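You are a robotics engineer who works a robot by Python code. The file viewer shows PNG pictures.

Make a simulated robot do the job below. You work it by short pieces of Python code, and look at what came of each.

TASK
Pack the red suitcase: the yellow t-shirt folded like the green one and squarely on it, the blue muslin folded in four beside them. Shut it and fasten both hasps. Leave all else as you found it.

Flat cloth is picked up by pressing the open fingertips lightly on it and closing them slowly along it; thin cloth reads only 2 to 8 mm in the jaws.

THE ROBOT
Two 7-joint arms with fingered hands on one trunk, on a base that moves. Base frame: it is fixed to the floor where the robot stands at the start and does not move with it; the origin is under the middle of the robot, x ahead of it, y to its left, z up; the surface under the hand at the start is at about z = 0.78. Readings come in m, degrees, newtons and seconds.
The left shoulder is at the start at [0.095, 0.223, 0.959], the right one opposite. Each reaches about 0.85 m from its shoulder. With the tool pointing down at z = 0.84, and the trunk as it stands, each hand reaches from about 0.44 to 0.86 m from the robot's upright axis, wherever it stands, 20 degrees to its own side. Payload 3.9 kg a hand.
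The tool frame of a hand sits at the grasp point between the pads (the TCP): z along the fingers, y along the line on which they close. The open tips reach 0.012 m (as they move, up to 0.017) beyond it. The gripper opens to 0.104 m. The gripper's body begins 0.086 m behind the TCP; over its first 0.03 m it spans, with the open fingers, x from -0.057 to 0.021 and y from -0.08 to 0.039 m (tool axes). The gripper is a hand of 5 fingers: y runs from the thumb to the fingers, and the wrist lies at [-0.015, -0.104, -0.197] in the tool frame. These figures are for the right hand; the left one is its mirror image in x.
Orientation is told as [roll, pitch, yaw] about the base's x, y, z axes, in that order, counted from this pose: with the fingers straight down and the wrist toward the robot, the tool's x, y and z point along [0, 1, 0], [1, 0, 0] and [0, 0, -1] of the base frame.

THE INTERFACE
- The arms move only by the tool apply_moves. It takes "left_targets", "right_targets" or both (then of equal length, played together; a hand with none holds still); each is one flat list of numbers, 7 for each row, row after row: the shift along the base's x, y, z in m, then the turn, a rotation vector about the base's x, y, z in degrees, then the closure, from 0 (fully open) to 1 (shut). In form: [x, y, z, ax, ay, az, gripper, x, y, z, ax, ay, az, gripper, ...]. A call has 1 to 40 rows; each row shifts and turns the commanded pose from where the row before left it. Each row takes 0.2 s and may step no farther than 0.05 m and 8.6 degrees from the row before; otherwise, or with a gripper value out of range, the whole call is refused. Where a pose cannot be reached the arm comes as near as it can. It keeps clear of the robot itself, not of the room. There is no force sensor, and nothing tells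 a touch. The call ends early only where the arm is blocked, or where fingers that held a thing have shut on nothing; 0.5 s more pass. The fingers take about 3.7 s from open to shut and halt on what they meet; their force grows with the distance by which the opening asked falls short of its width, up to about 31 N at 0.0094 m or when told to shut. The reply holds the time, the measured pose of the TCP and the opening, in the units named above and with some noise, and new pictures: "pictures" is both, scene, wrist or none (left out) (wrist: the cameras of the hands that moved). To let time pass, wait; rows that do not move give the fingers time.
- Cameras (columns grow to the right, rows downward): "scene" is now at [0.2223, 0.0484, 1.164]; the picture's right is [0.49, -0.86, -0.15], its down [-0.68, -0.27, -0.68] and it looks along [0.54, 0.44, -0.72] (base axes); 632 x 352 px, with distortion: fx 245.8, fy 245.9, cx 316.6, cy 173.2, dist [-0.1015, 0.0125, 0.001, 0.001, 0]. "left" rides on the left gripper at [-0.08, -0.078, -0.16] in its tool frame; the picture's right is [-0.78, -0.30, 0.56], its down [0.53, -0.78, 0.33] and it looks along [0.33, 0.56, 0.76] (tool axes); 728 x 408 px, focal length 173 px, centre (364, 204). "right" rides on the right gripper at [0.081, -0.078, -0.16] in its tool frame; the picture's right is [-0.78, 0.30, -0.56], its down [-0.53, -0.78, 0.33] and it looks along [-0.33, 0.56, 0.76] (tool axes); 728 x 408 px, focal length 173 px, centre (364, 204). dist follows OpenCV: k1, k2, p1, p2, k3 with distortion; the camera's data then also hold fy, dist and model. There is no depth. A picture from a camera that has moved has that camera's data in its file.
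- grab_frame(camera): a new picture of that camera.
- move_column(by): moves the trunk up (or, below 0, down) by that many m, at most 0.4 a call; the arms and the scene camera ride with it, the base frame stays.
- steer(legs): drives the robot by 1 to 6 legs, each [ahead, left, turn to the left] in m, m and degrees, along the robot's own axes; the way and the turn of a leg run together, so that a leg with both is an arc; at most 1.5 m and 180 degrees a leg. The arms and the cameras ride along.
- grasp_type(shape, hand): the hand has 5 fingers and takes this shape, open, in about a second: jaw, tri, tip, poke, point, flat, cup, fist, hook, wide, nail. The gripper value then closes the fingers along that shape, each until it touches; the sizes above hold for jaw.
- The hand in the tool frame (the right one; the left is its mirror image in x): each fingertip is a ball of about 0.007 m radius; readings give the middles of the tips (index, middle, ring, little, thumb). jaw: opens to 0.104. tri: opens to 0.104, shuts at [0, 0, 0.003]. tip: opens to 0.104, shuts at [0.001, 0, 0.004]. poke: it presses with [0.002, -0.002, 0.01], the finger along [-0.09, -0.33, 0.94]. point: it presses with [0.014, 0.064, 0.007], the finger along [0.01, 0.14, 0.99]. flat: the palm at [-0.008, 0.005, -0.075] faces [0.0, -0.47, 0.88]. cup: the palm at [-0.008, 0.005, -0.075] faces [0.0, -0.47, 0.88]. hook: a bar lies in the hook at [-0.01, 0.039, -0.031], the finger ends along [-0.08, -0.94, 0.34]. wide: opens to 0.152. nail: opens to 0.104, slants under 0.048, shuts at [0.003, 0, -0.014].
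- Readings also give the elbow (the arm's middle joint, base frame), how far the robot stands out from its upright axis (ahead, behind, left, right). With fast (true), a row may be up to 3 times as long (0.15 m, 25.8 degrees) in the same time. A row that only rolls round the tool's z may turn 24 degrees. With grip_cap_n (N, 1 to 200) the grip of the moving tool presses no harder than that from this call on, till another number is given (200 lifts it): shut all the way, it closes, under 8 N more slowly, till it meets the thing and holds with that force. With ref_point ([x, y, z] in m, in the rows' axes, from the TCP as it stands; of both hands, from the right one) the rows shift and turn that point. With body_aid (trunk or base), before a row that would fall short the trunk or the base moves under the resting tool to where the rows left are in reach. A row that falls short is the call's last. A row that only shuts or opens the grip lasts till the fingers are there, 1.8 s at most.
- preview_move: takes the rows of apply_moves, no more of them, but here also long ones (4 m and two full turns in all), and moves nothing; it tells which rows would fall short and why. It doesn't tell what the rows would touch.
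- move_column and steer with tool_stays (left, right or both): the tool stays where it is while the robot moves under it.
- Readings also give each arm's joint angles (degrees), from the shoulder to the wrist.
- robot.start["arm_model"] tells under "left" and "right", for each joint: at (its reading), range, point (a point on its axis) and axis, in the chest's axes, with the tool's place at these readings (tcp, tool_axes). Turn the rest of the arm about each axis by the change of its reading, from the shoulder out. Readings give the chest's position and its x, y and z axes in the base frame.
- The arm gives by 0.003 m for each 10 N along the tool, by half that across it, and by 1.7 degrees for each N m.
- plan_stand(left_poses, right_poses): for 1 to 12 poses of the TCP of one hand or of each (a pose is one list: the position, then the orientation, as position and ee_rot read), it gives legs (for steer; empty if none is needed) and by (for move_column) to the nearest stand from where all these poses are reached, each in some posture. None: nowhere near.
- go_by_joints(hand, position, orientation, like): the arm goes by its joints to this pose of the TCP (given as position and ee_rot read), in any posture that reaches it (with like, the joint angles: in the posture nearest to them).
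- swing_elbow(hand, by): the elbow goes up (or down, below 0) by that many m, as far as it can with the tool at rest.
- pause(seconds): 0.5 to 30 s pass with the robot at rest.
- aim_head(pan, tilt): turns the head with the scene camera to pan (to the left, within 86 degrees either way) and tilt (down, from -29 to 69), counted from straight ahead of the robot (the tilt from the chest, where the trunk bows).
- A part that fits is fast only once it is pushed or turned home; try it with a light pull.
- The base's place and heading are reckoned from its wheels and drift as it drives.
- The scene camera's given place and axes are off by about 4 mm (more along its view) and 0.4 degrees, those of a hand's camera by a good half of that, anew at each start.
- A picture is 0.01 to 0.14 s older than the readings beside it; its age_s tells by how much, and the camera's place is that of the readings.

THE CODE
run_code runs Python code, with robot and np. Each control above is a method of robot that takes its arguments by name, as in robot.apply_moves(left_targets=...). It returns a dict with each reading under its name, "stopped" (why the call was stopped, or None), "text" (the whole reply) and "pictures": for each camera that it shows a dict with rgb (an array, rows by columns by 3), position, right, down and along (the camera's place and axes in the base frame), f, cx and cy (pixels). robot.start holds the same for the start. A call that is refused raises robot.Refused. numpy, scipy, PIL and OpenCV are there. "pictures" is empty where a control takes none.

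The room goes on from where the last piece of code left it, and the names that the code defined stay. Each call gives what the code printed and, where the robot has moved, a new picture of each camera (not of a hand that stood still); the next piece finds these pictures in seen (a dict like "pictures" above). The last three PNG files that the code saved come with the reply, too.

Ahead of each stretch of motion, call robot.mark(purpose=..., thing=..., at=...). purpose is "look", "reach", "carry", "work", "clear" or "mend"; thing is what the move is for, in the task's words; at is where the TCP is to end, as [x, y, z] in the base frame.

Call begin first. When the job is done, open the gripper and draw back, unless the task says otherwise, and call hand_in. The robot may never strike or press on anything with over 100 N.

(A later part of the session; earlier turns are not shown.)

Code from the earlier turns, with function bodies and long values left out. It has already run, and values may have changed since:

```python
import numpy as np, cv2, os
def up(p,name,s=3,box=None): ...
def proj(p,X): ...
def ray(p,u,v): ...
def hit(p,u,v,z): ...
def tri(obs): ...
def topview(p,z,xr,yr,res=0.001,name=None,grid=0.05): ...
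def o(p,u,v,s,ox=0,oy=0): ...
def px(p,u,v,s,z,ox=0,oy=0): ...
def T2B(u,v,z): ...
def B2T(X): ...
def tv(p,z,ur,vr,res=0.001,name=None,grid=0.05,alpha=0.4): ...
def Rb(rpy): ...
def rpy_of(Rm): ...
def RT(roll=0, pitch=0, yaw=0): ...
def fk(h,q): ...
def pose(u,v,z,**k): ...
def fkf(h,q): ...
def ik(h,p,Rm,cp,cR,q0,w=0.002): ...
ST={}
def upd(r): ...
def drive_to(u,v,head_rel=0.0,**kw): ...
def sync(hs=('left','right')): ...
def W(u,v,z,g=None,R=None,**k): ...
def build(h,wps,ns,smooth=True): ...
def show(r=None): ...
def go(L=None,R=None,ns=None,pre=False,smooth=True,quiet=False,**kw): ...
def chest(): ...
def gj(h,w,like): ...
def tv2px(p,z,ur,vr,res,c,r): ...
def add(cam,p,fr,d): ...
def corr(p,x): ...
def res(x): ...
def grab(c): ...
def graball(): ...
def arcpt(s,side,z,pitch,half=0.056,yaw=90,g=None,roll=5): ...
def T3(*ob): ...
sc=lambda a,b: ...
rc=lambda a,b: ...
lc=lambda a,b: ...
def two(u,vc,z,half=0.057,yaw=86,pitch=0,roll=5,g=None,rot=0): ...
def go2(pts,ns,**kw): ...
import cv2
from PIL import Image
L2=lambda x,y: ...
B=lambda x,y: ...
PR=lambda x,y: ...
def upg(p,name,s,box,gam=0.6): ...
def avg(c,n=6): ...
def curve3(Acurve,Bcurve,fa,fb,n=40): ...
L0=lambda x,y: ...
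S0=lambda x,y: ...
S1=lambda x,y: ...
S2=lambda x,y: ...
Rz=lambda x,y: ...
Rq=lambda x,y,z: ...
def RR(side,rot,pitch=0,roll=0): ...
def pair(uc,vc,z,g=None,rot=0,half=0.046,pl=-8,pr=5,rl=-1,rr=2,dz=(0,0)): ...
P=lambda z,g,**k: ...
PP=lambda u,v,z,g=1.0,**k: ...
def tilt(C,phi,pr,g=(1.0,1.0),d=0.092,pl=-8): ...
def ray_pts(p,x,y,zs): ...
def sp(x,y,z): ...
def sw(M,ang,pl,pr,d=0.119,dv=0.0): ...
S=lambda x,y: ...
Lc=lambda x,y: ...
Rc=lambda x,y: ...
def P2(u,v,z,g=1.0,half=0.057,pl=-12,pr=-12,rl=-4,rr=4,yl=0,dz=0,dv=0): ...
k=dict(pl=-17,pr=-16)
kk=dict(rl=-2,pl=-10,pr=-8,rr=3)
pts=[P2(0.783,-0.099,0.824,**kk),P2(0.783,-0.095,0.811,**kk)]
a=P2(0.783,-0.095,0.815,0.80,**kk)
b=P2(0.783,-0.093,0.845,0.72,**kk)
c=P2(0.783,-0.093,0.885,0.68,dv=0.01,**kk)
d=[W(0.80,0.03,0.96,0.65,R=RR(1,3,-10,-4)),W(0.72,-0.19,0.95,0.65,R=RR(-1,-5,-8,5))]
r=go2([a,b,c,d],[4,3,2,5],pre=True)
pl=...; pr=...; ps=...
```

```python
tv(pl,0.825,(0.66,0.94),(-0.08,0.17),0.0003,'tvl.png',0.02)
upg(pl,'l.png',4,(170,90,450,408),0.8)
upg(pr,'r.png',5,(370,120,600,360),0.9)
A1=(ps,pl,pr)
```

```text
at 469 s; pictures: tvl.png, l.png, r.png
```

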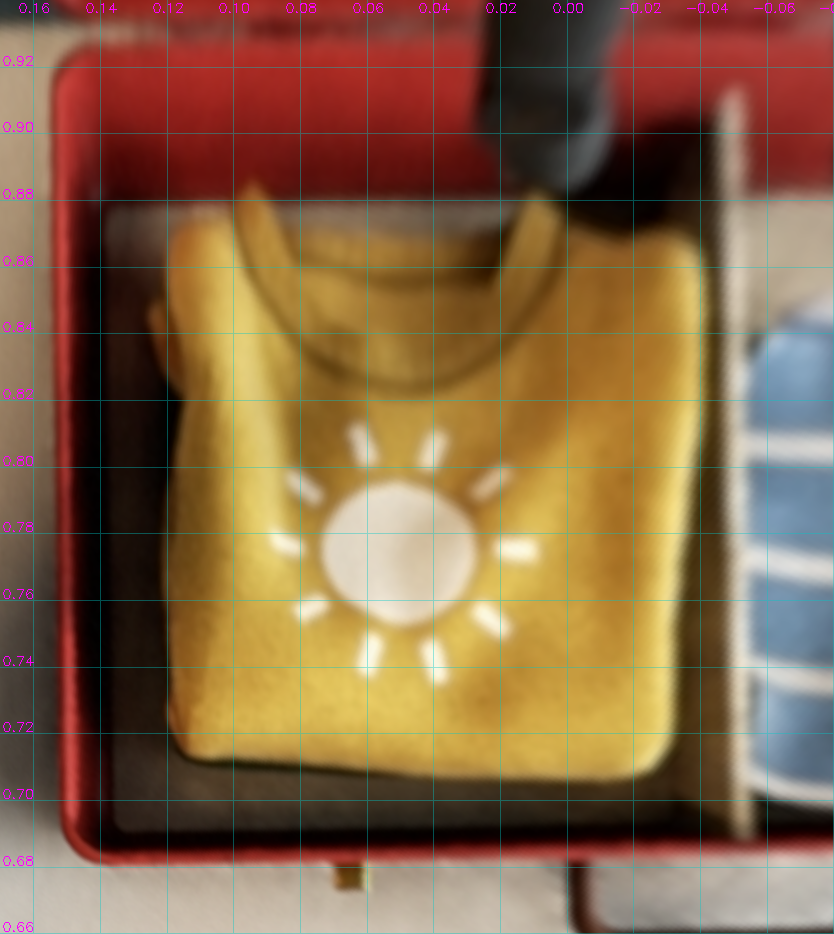

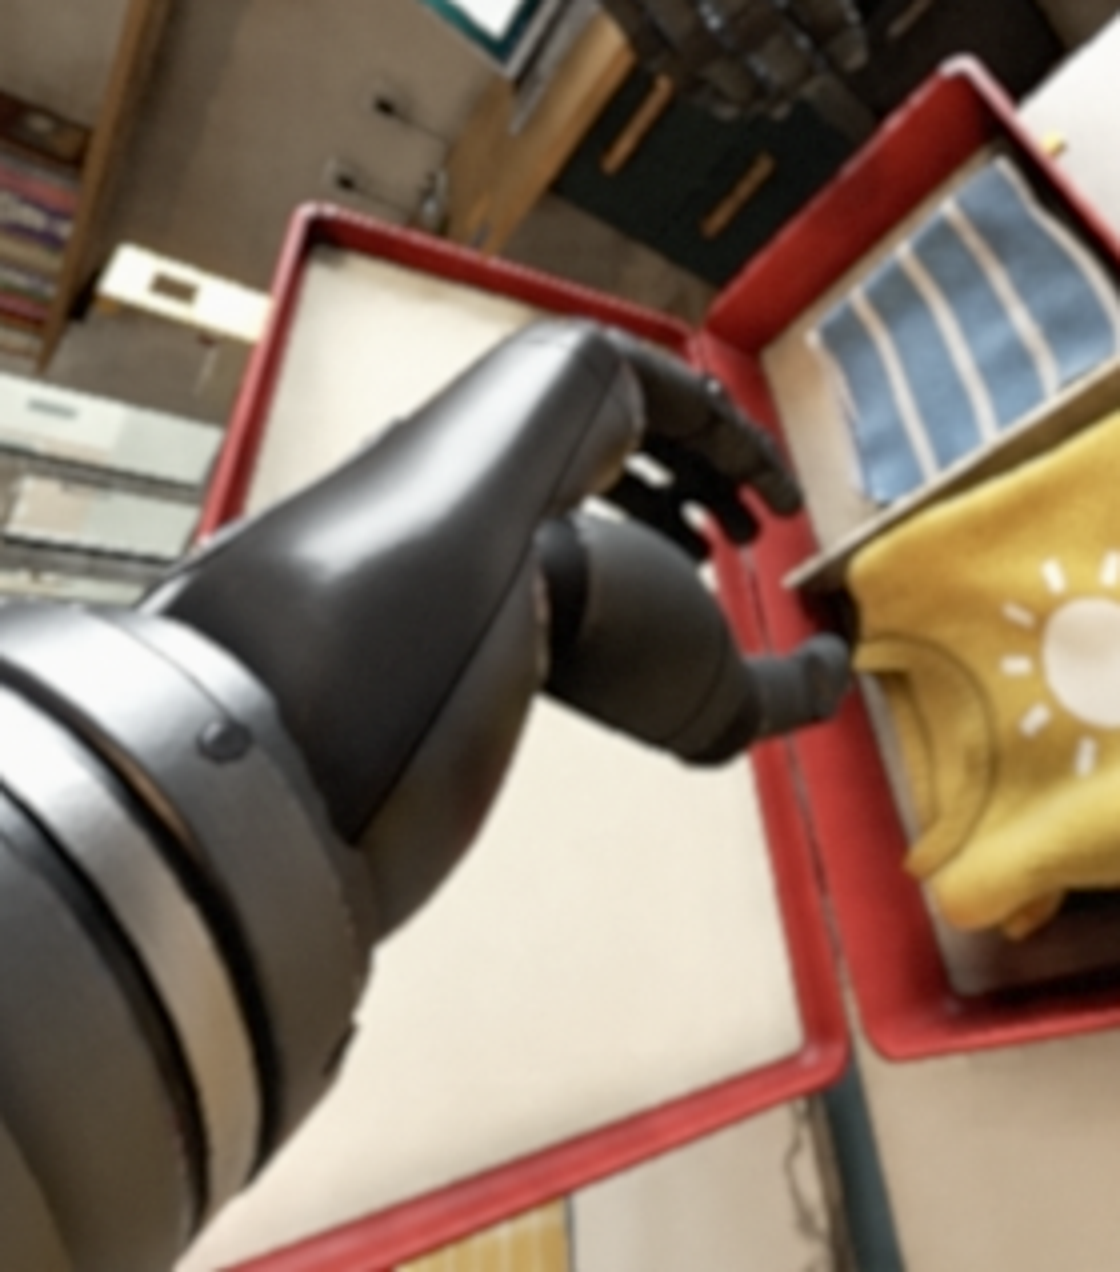

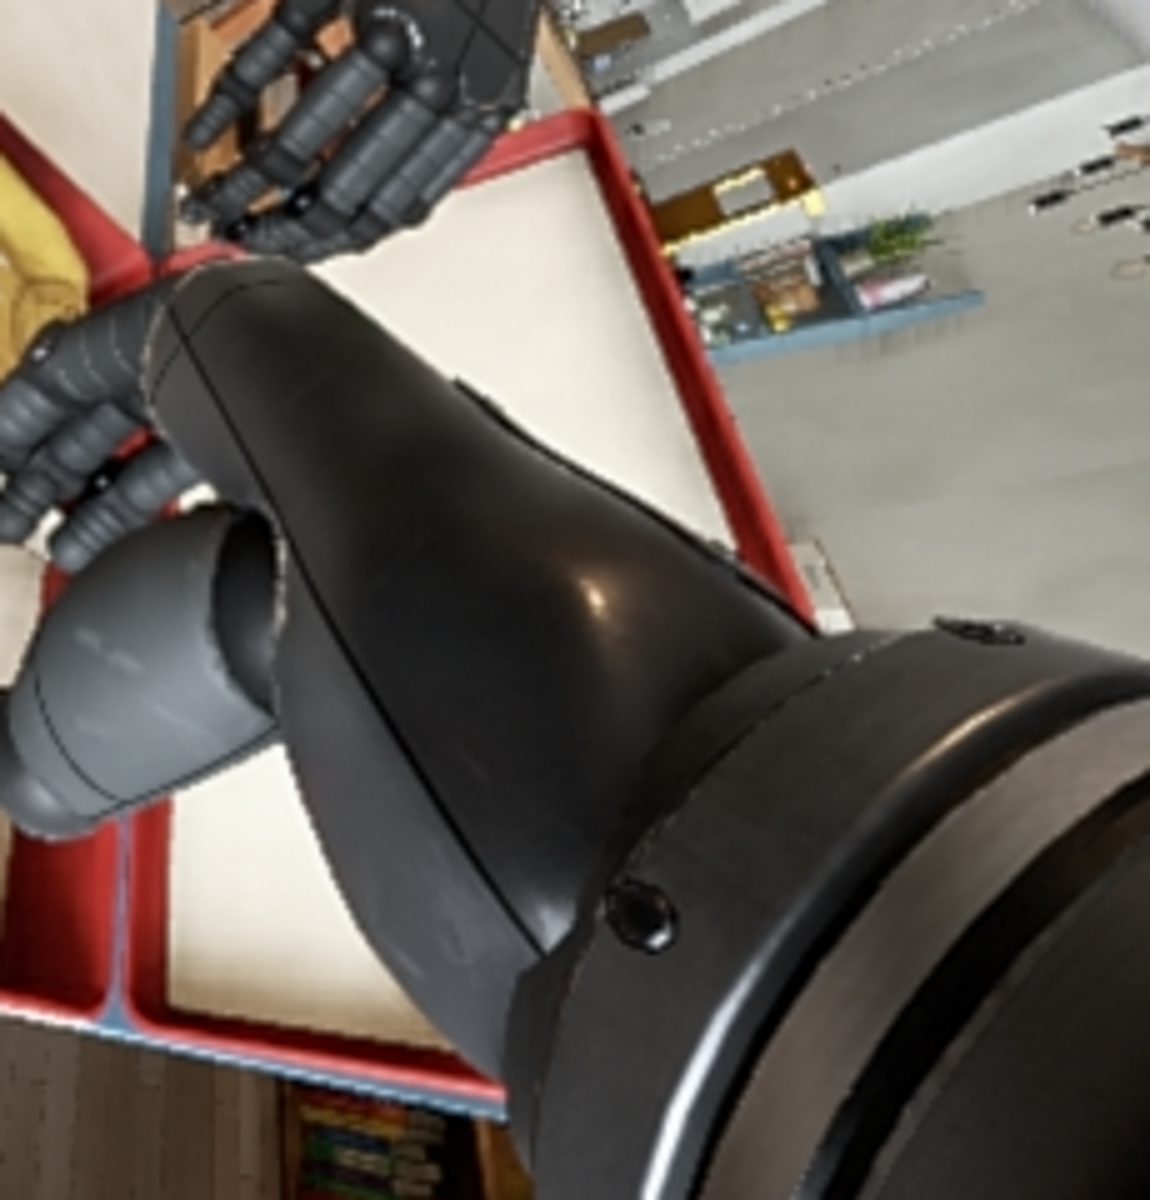

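```python
robot.mark(purpose='look',thing='suitcase lid and hasps',at=list(T2B(0.72,-0.19,0.95)))
print(ST['head pan, tilt'])
r=upd(robot.aim_head(pan=-8,tilt=36))
ps=avg('scene')
upg(ps,'s2.png',5,(190,0,480,250),0.9)
```

```text
[0.1, 51.9]
at 470 s; pictures: scene, s2.png
```

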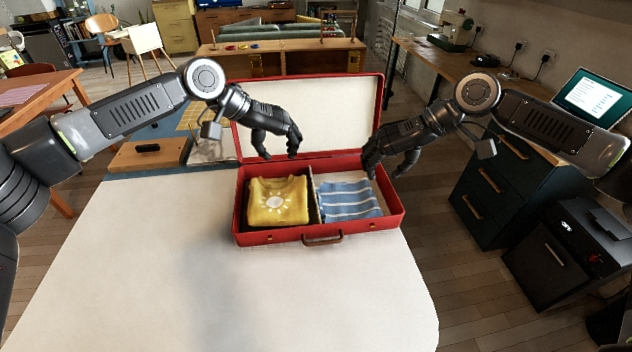

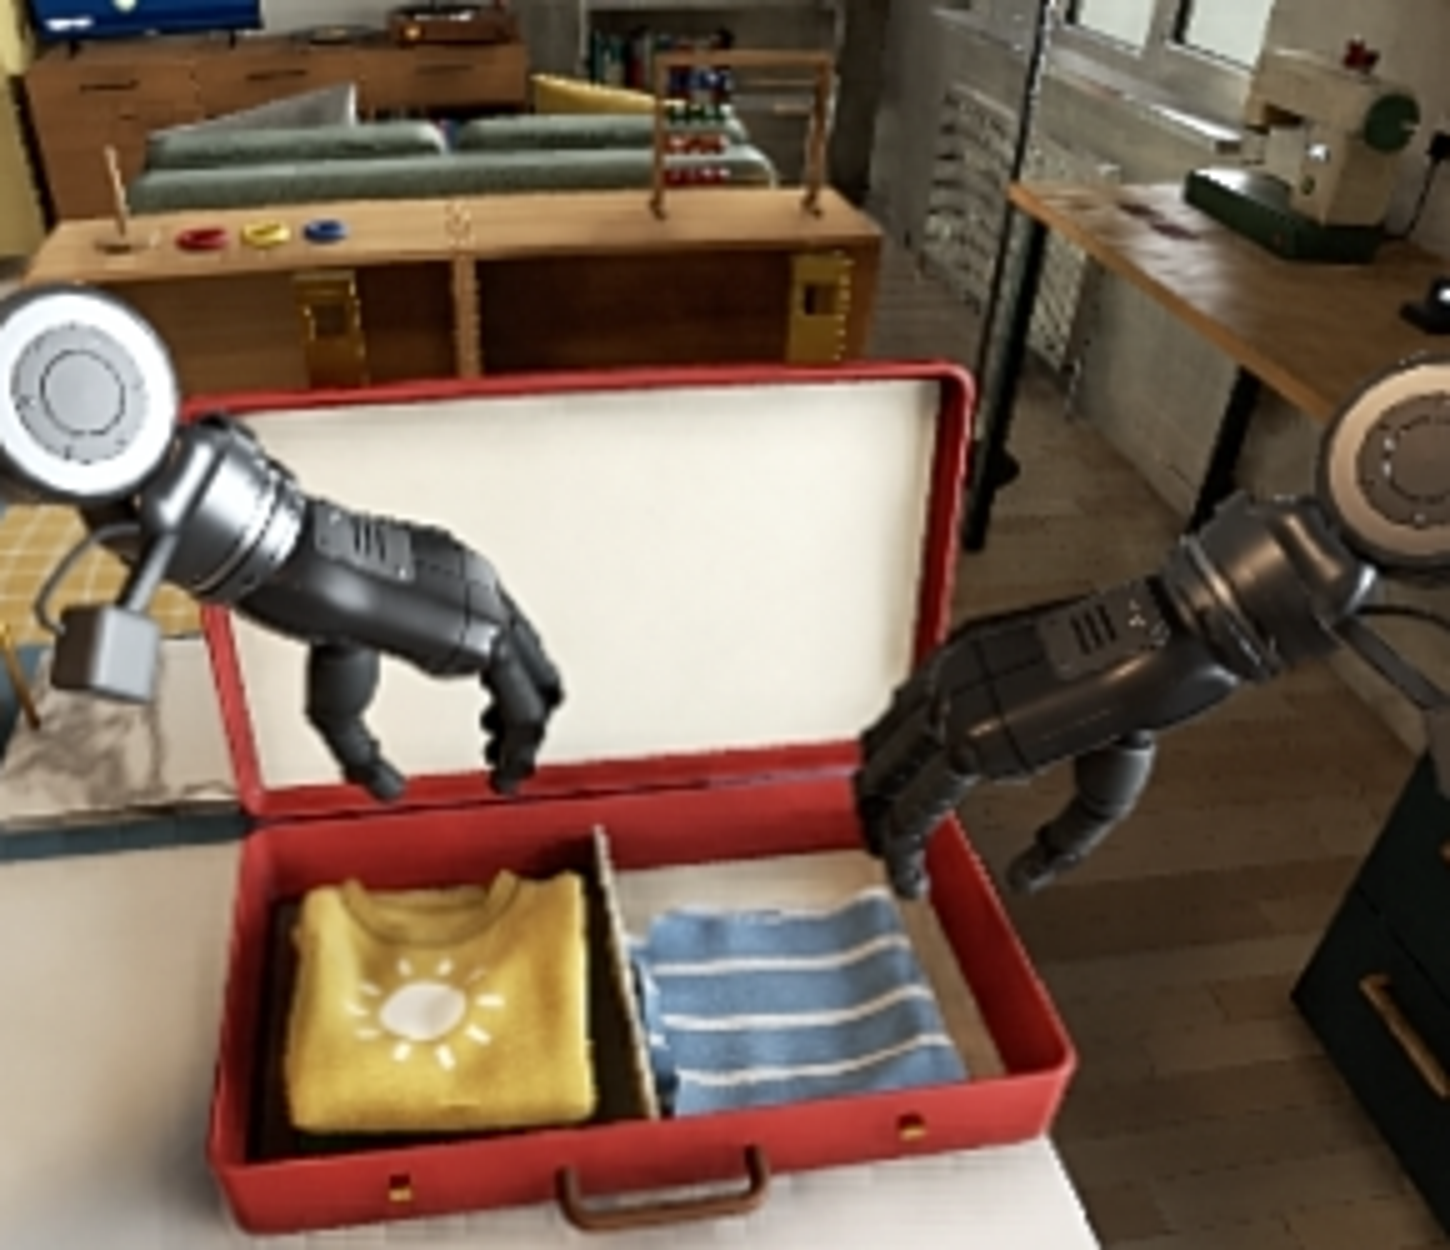

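```python
S=lambda x,y:o(ps,x,y,5,190,0); Lc=lambda x,y:o(pl,x,y,4,170,90); Rc=lambda x,y:o(pr,x,y,5,370,120)
print('lid TR outer',T3(S(968,372),Lc(303,208)))
print('lid TR lining',T3(S(940,382),Lc(313,247)))
print('R flap slot',T3(S(817,298),Lc(173,288)))
print('R flap top right',T3(S(850,256),Lc(122,245)))
print('R flap top left',T3(S(793,258),Lc(97,290)))
print('L flap slot',T3(S(328,320),Rc(743,192)))
print('L flap top left',T3(S(295,278),Rc(795,150)))
print('L flap top right',T3(S(352,275),Rc(820,205)))
print('hinge left',T3(S(255,822),Lc(850,1040)))
print('lining BL',T3(S(265,790),Lc(803,1048)))
print('hinge right',T3(Lc(697,335),Rc(115,1010)))
for y in (600,700,800): pass
print(ST['trunk travel left (down, up)'],B2T(ST['chest position']))
```

```text
lid TR outer (array([ 0.968, -0.253,  1.069]), [0.4, 0.6])
lid TR lining (array([ 0.982, -0.244,  1.058]), [0.5, 0.8])
R flap slot (array([ 0.973, -0.17 ,  1.105]), [0.2, 0.4])
R flap top right (array([ 0.974, -0.184,  1.125]), [0.2, 0.4])
R flap top left (array([ 0.973, -0.155,  1.125]), [0.0, 0.0])
L flap slot (array([0.969, 0.07 , 1.104]), [0.2, 0.3])
L flap top left (array([0.971, 0.082, 1.124]), [0.2, 0.3])
L flap top right (array([0.978, 0.056, 1.122]), [0.4, 0.7])
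hinge left (array([0.922, 0.146, 0.837]), [0.7, 1.5])
lining BL (array([0.952, 0.145, 0.835]), [0.0, 0.0])
hinge right (array([ 0.925, -0.25 ,  0.839]), [0.2, 0.4])
[-0.21, 0.181] [0.22869654 0.01733179 1.093     ]
at 470 s; pictures: none, as the robot has not moved
```

```python
robot.mark(purpose='reach',thing='suitcase lid',at=list(T2B(0.972,-0.06,1.04)))
r=drive_to(0.13,-0.02,0); sync(); print(r['stopped'],r['time'],B2T(np.r_[ST['robot x, y, heading'][:2],0])); show()
ps=avg('scene')
upg(ps,'s2.png',5,(170,0,460,250),0.9)
HU,HZ=0.923,0.839
def lid(th,rho,n=0.010):
    a=np.radians(th); return HU-rho*np.cos(a)+n*np.sin(a), HZ+rho*np.sin(a)+n*np.cos(a)
def LW(th,rho,p,g,v=-0.06,n=0.010):
    u,z=lid(th,rho,n); return W(u,v,z,g,yaw=0,pitch=p)
Rr=[W(0.72,-0.17,1.07,0.5,yaw=42,pitch=-20),W(0.88,-0.085,1.135,0.42,yaw=8,pitch=-33),LW(101,0.272,-35,0.42)]
L=[W(0.64,0.13,1.0,0.7,yaw=-75,pitch=-8),W(0.60,0.25,1.0,0.7,yaw=-65,pitch=-8),W(0.59,0.27,1.0,0.7,yaw=-62,pitch=-8)]
rest=[LW(101,0.205,-35,0.5),LW(75,0.205,-37,0.56),LW(50,0.205,-40,0.56),LW(25,0.205,-43,0.56),LW(6,0.205,-46,0.56)]
r=go(L+[L[-1]]*5,Rr+rest,[7,6,4,3,4,4,4,4],pre=True)
```

```text
leg [-0.0922748  -0.04055037] -0.700000000000001
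None 472.3 [ 0.12787423 -0.01976742  0.        ]
l pos [ 0.7061 -0.021   0.9586] err [0. 0. 0.] rot err 0.0 gap 0.0365 g 0.65 elbow [0.48 0.32 1.13] q [104, 25, -91, 76, 115, -56, -45]
   tips [[0.7017, -0.0465, 0.9549], [0.718, -0.0449, 0.9579], [0.7335, -0.0448, 0.9646], [0.7062, 0.0046, 0.9538]]
r pos [ 0.6229 -0.2386  0.9493] err [0. 0. 0.] rot err 0.0 gap 0.0367 g 0.65 elbow [ 0.34 -0.52  1.11] q [105, 61, -92, 99, 123, -61, -55]
   tips [[0.6206, -0.2128, 0.9472], [0.6368, -0.2151, 0.9492], [0.6531, -0.2164, 0.955], [0.6216, -0.2639, 0.9445]]
left rows 36 max step 0.026 m 1.8 deg
right rows 36 max step 0.036 m 6.1 deg
right hand would fall short: row 16, 17 (row 16: the arm is stretched; short by 0.009 m and 1.0 degrees; another posture of the arm reaches the last pose; with body_aid the robot looks for a place from which the rows are in reach)
left fingertips at the last pose, as now bent (base frame): [[0.496, 0.413, 0.997], [0.507, 0.425, 0.999], [0.518, 0.436, 1.005], [0.529, 0.445, 1.019], [0.463, 0.453, 0.995]]
right fingertips at the last pose, as now bent (base frame): [[0.722, 0.17, 0.886], [0.727, 0.154, 0.886], [0.73, 0.137, 0.889], [0.727, 0.12, 0.898], [0.69, 0.152, 0.85]]
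at 472 s; pictures: scene, right, left, s2.png
```

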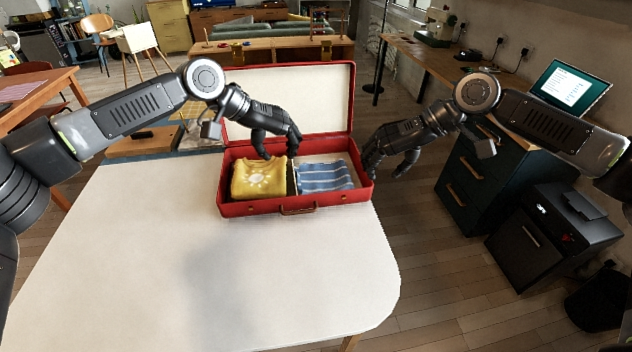

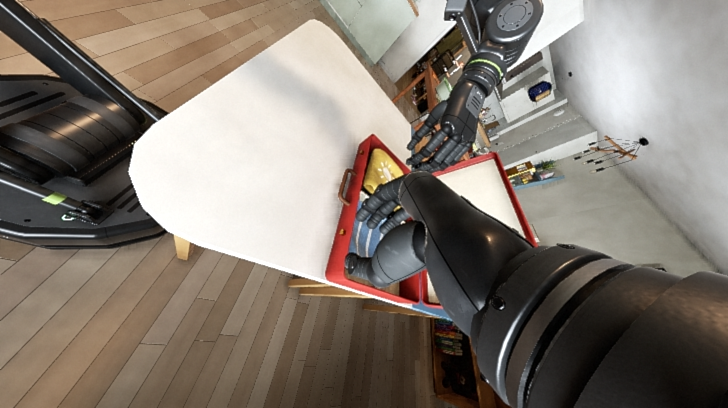

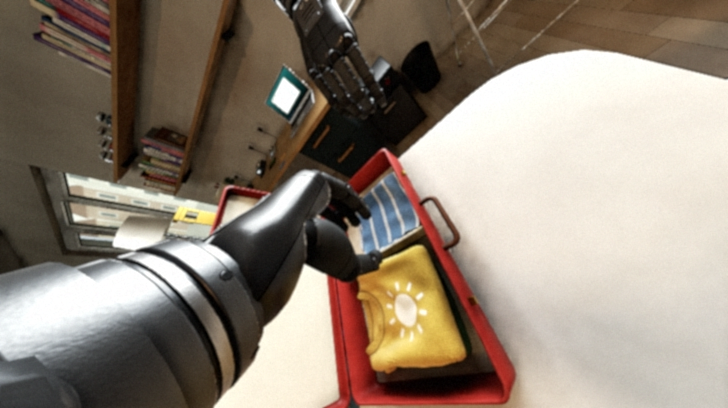

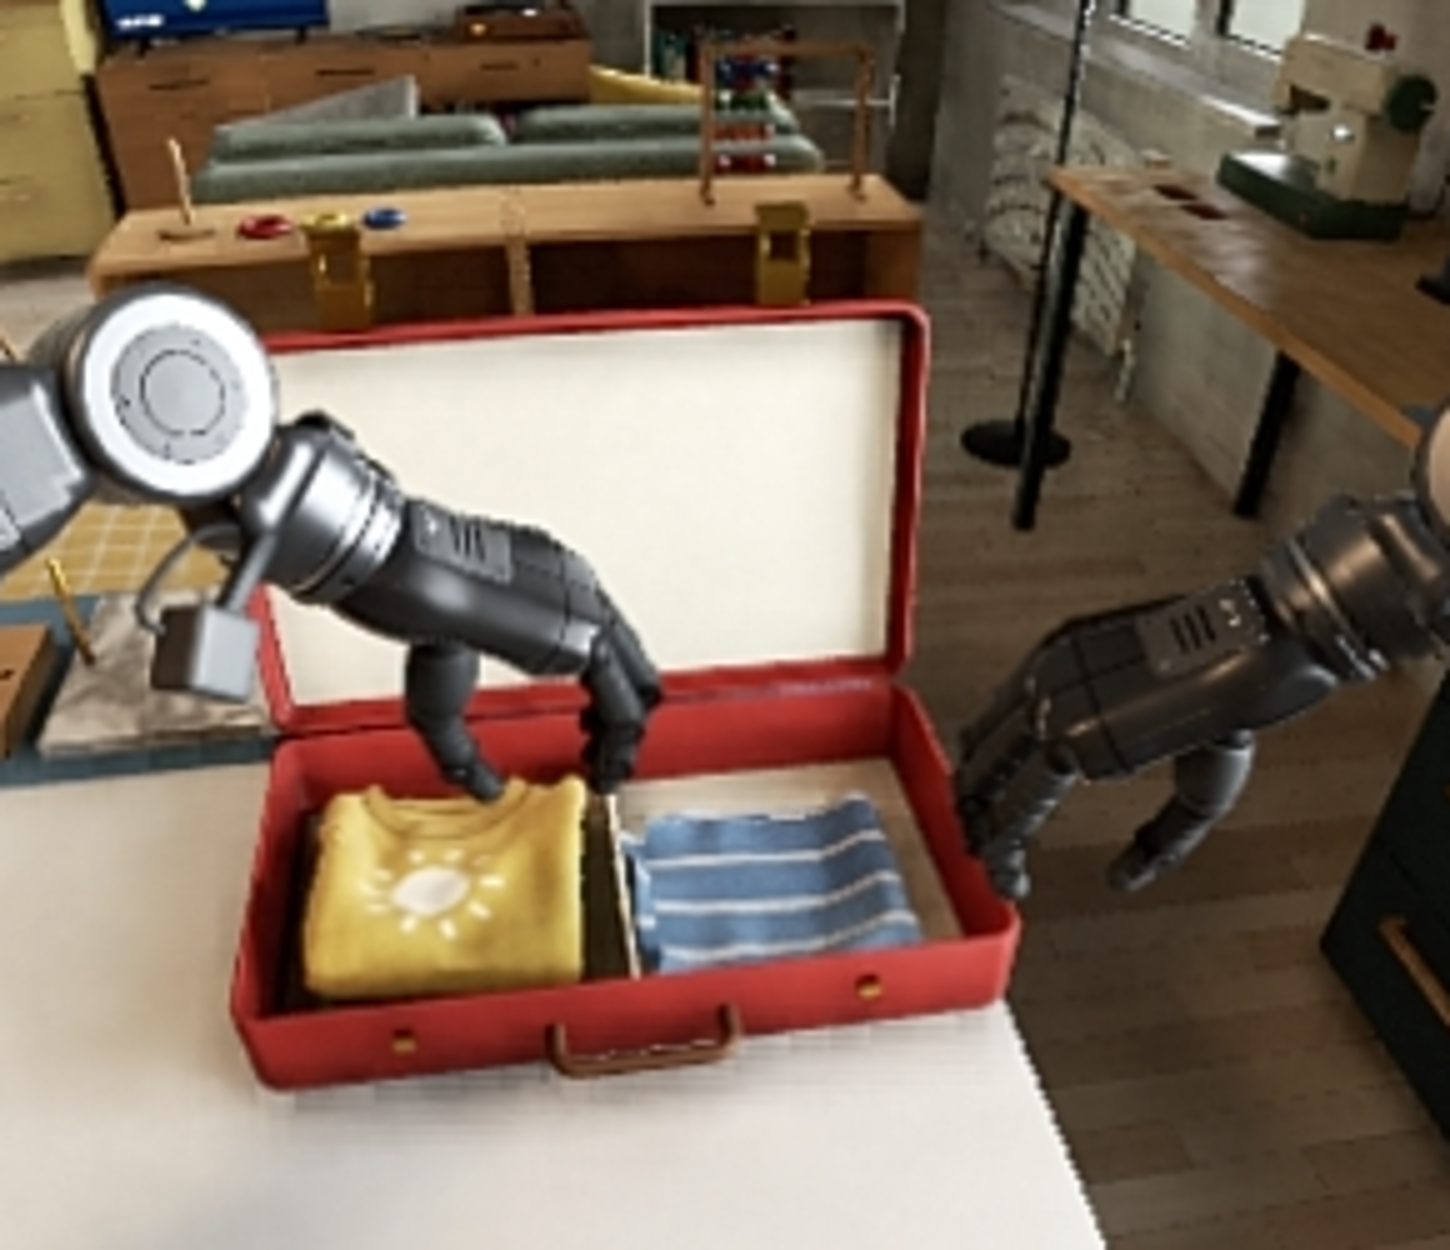

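```python
pl=avg('left'); pr=avg('right')
pts3={'TR':(0.968,-0.253,1.069),'slotR':(0.973,-0.17,1.105),'slotL':(0.969,0.07,1.104),'hL':(0.922,0.146,0.837),'hR':(0.925,-0.25,0.839),'TL':(0.964,0.148,1.069),'FR':(0.688,-0.255,0.84),'FL':(0.683,0.145,0.84)}
def over(p,pts,name,s,box,gam=0.9):
    im=np.array(Image.fromarray((255*(p['rgb']/255.)**gam).astype(np.uint8)[box[1]:box[3],box[0]:box[2]]).resize((int((box[2]-box[0])*s),int((box[3]-box[1])*s)),Image.LANCZOS))
    for n,X in pts.items():
        q=proj(p,T2B(*X)); c=(int((q[0]+.5-box[0])*s),int((q[1]+.5-box[1])*s)); cv2.circle(im,c,4,(0,255,0),1); cv2.putText(im,n,(c[0]+5,c[1]),0,0.5,(0,255,255),1)
    Image.fromarray(im).save(name)
over(ps,pts3,'s2.png',6,(200,30,390,230)); over(pr,pts3,'r.png',5,(310,120,560,340))
def LW(th,rho,p,g,v=-0.07,n=0.010,yaw=0):
    u,z=lid(th,rho,n); return W(u,v,z,g,yaw=yaw,pitch=p)
Rr=[W(0.73,-0.18,1.06,0.5,yaw=42,pitch=-22),W(0.885,-0.09,1.125,0.42,yaw=6,pitch=-40),LW(101,0.268,-42,0.42,n=0.008)]
rest=[LW(101,0.203,-36,0.48),LW(75,0.205,-37,0.56),LW(50,0.205,-40,0.56),LW(25,0.205,-43,0.56),LW(6,0.205,-46,0.56)]
r=go(L+[L[-1]]*5,Rr+rest,[7,6,4,3,4,4,4,4],pre=True)
```

```text
left rows 36 max step 0.026 m 1.8 deg
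right rows 36 max step 0.035 m 6.7 deg
every row is in reach
left fingertips at the last pose, as now bent (base frame): [[0.496, 0.413, 0.997], [0.507, 0.425, 0.999], [0.518, 0.436, 1.005], [0.529, 0.445, 1.019], [0.463, 0.453, 0.995]]
right fingertips at the last pose, as now bent (base frame): [[0.725, 0.161, 0.886], [0.73, 0.144, 0.886], [0.733, 0.128, 0.889], [0.73, 0.111, 0.898], [0.693, 0.143, 0.849]]
at 472 s; pictures: scene, s2.png, r.png
```

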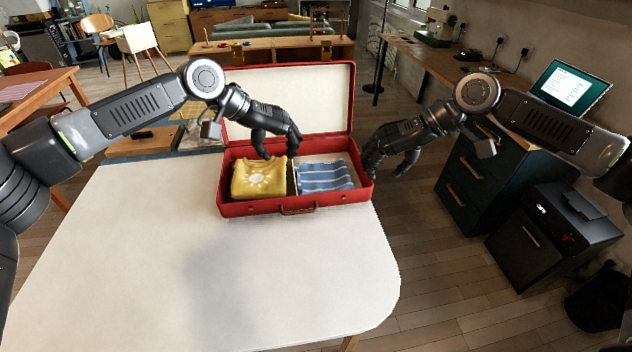

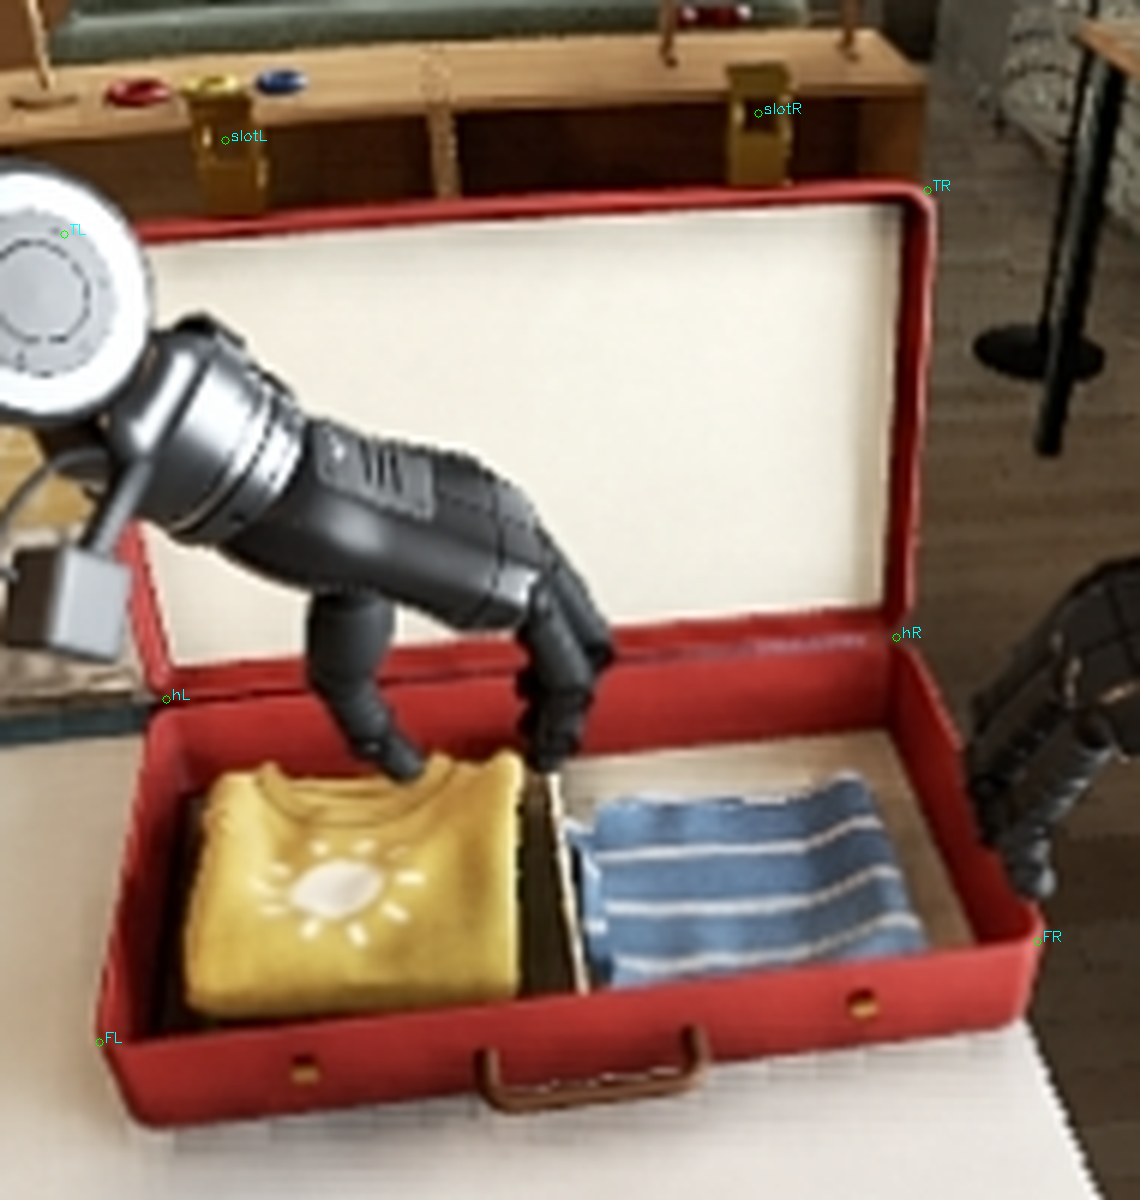

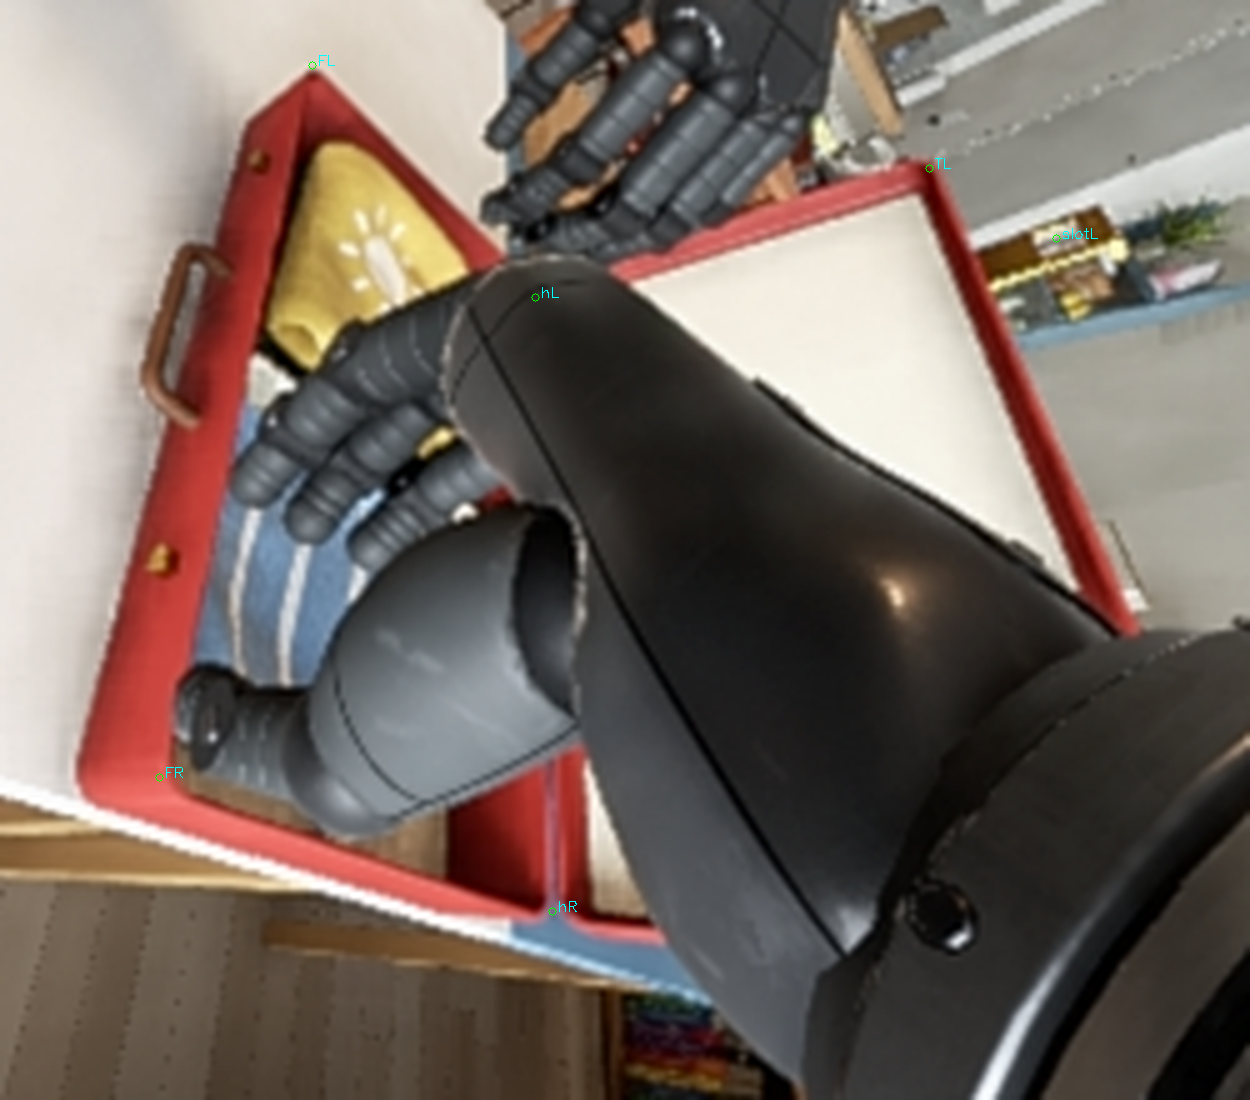

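```python
go(L+[L[-1]],Rr+[LW(101,0.196,-36,0.46)],[7,6,4,4])
ps=avg('scene'); pl=avg('left'); pr=avg('right')
upg(ps,'s2.png',6,(200,0,420,200),0.9); upg(pl,'l.png',4,(120,40,420,300),0.8); upg(pr,'r.png',4,(220,80,520,350),0.8)
```

```text
t 477.6
l pos [0.5903 0.2699 1.0005] err [ 0.3 -0.1  0.5] rot err 0.1 gap 0.0328 g 0.70 elbow [0.27 0.51 1.12] q [113, 76, -90, 108, 113, -65, -32]
   tips [[0.5963, 0.2468, 0.9973], [0.6107, 0.2547, 0.9985], [0.6252, 0.2615, 1.0055], [0.5789, 0.2908, 0.9957]]
r pos [ 0.9705 -0.0684  1.0296] err [0.3 1.6 0.1] rot err 0.2 gap 0.0563 g 0.46 elbow [ 0.5  -0.22  1.12] q [102, -1, -97, 30, 41, -35, 62]
   tips [[1.0014, -0.0627, 1.0469], [1.0012, -0.0796, 1.0467], [0.9988, -0.0965, 1.0512], [0.9425, -0.0685, 1.0051]]
at 478 s; pictures: scene, right, left, s2.png, l.png, r.png
```

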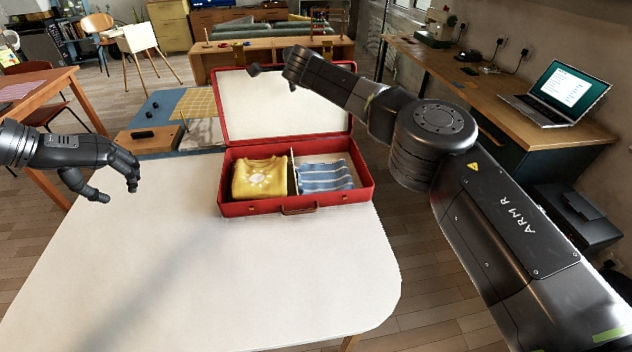

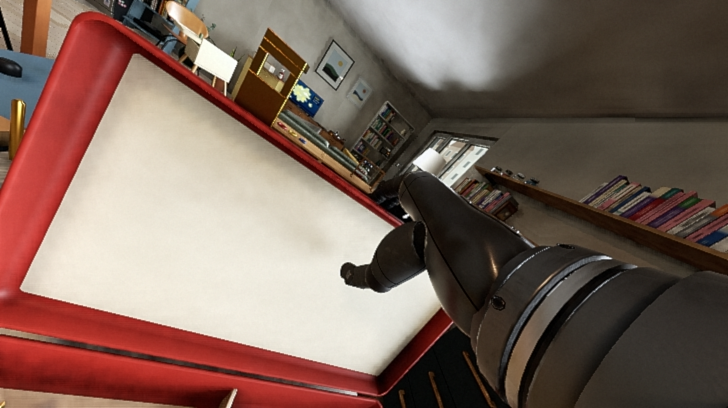

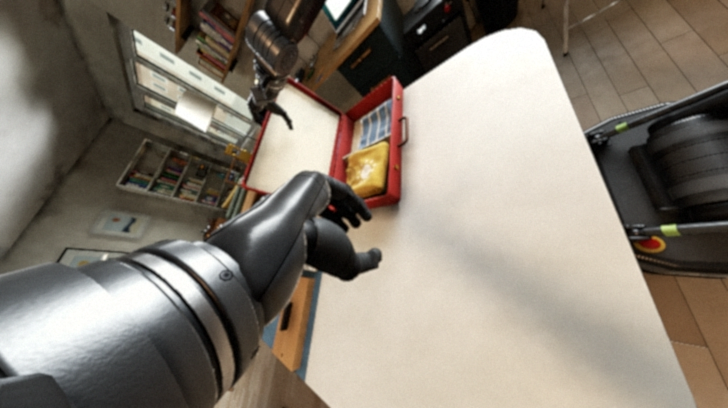

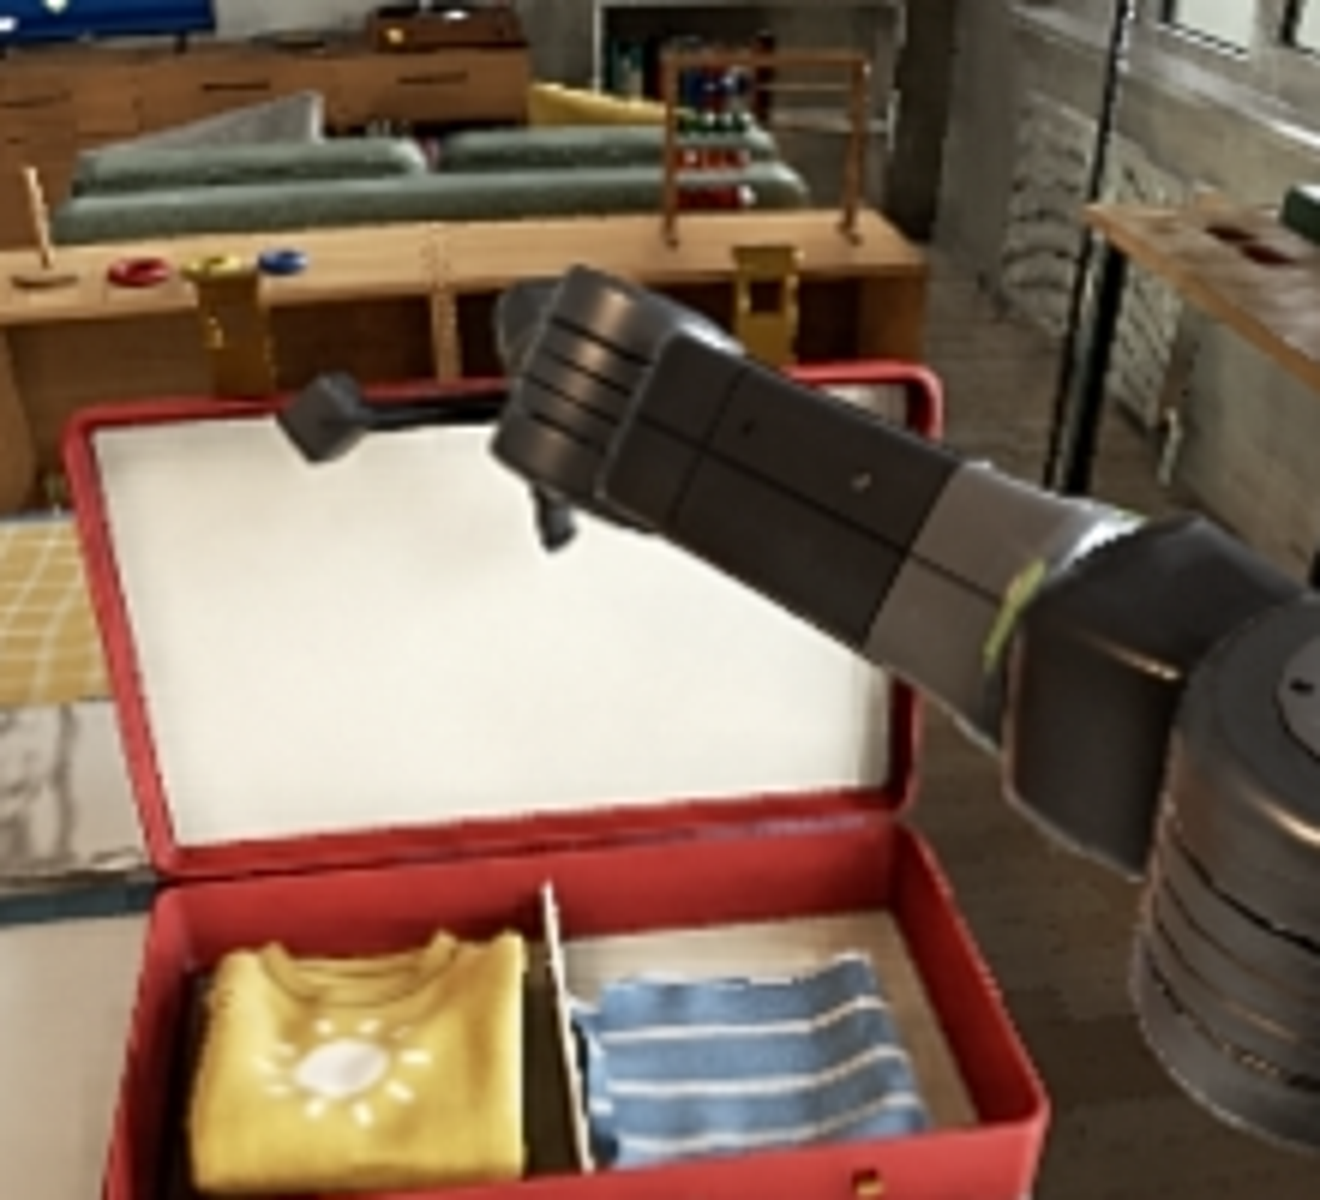

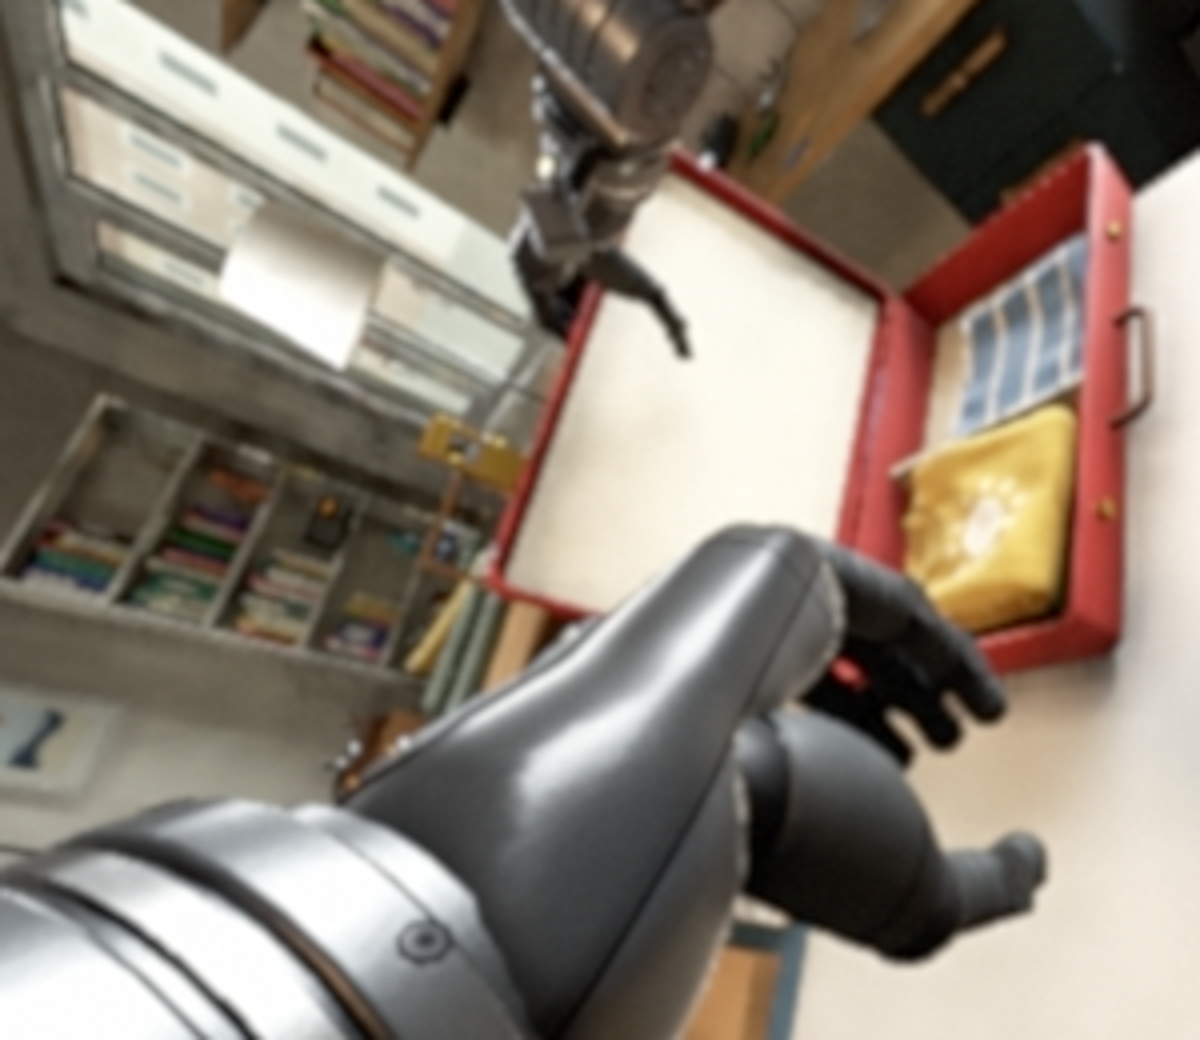

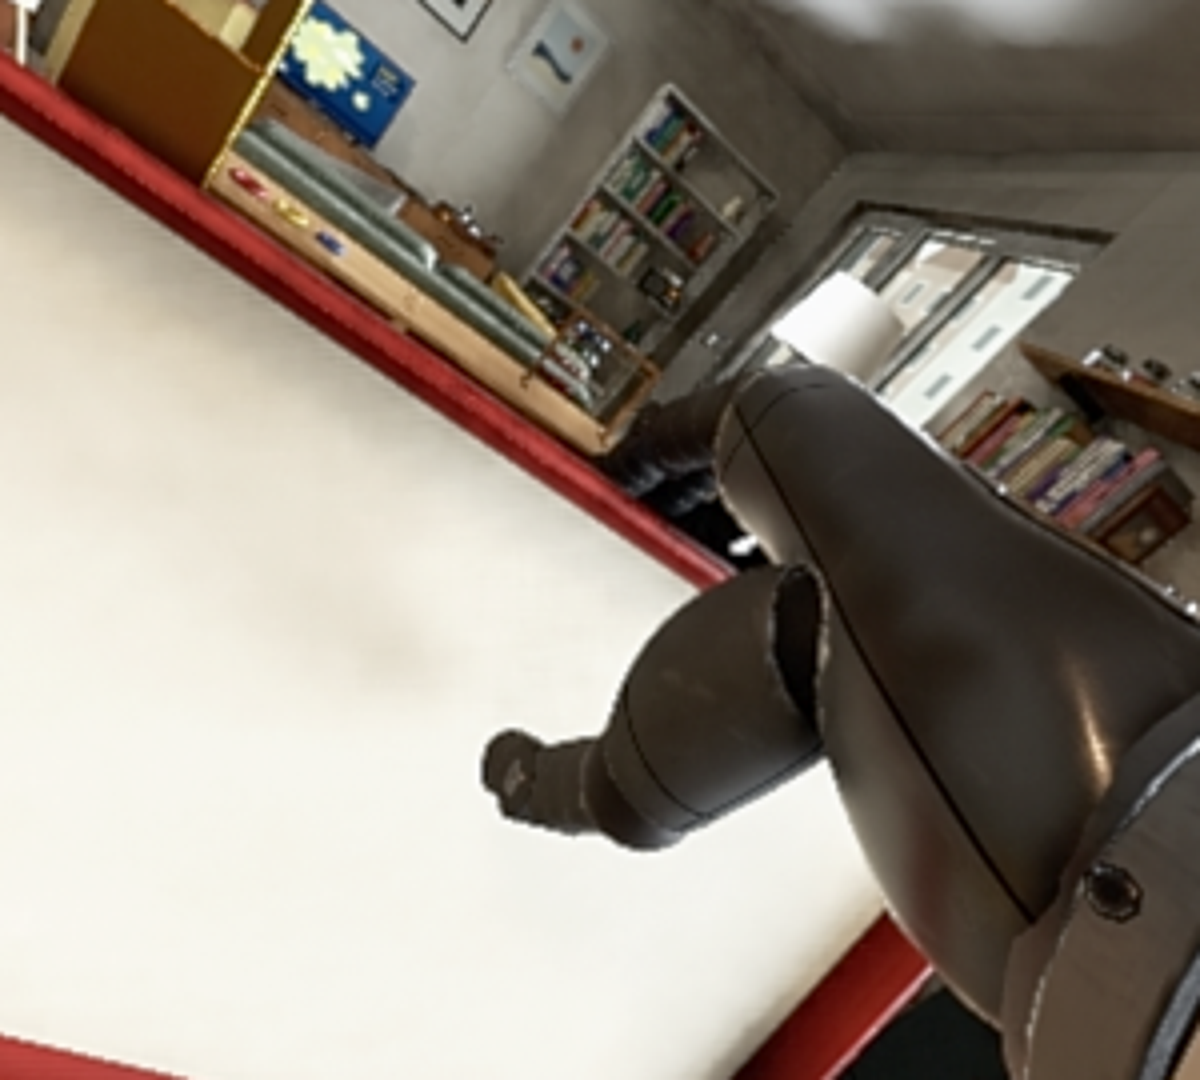

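```python
robot.mark(purpose='work',thing='suitcase lid: shut it',at=list(T2B(0.72,-0.07,0.87)))
wp=[LW(94,0.198,-35,0.55),LW(80,0.203,-35,0.63),LW(65,0.207,-37,0.67),LW(45,0.208,-40,0.68)]
go(None,wp,[3,4,4,5],grip_cap_n=8)
ps=avg('scene'); pl=avg('left'); pr=avg('right')
upg(ps,'s2.png',6,(200,50,420,250),0.9); upg(pl,'l.png',6,(250,50,450,230),0.8); upg(pr,'r.png',4,(220,80,520,350),0.8)
```

```text
t 482.0
l pos [0.5902 0.2699 1.0005] err [ 0.2 -0.1  0.5] rot err 0.1 gap 0.0328 g 0.70 elbow [0.27 0.51 1.12] q [114, 76, -91, 108, 113, -65, -32]
   tips [[0.5962, 0.2468, 0.9973], [0.6106, 0.2547, 0.9985], [0.6251, 0.2615, 1.0055], [0.5789, 0.2908, 0.9957]]
r pos [ 0.7829 -0.0708  0.9933] err [-0.  -0.8  0.2] rot err 0.2 gap 0.0339 g 0.68 elbow [ 0.47 -0.37  1.12] q [104, 25, -101, 100, 16, -73, 95]
   tips [[0.8036, -0.0651, 1.0061], [0.8045, -0.0825, 1.0062], [0.8019, -0.0971, 1.0087], [0.7664, -0.0713, 0.9749]]
at 482 s; pictures: scene, right, s2.png, l.png, r.png
```

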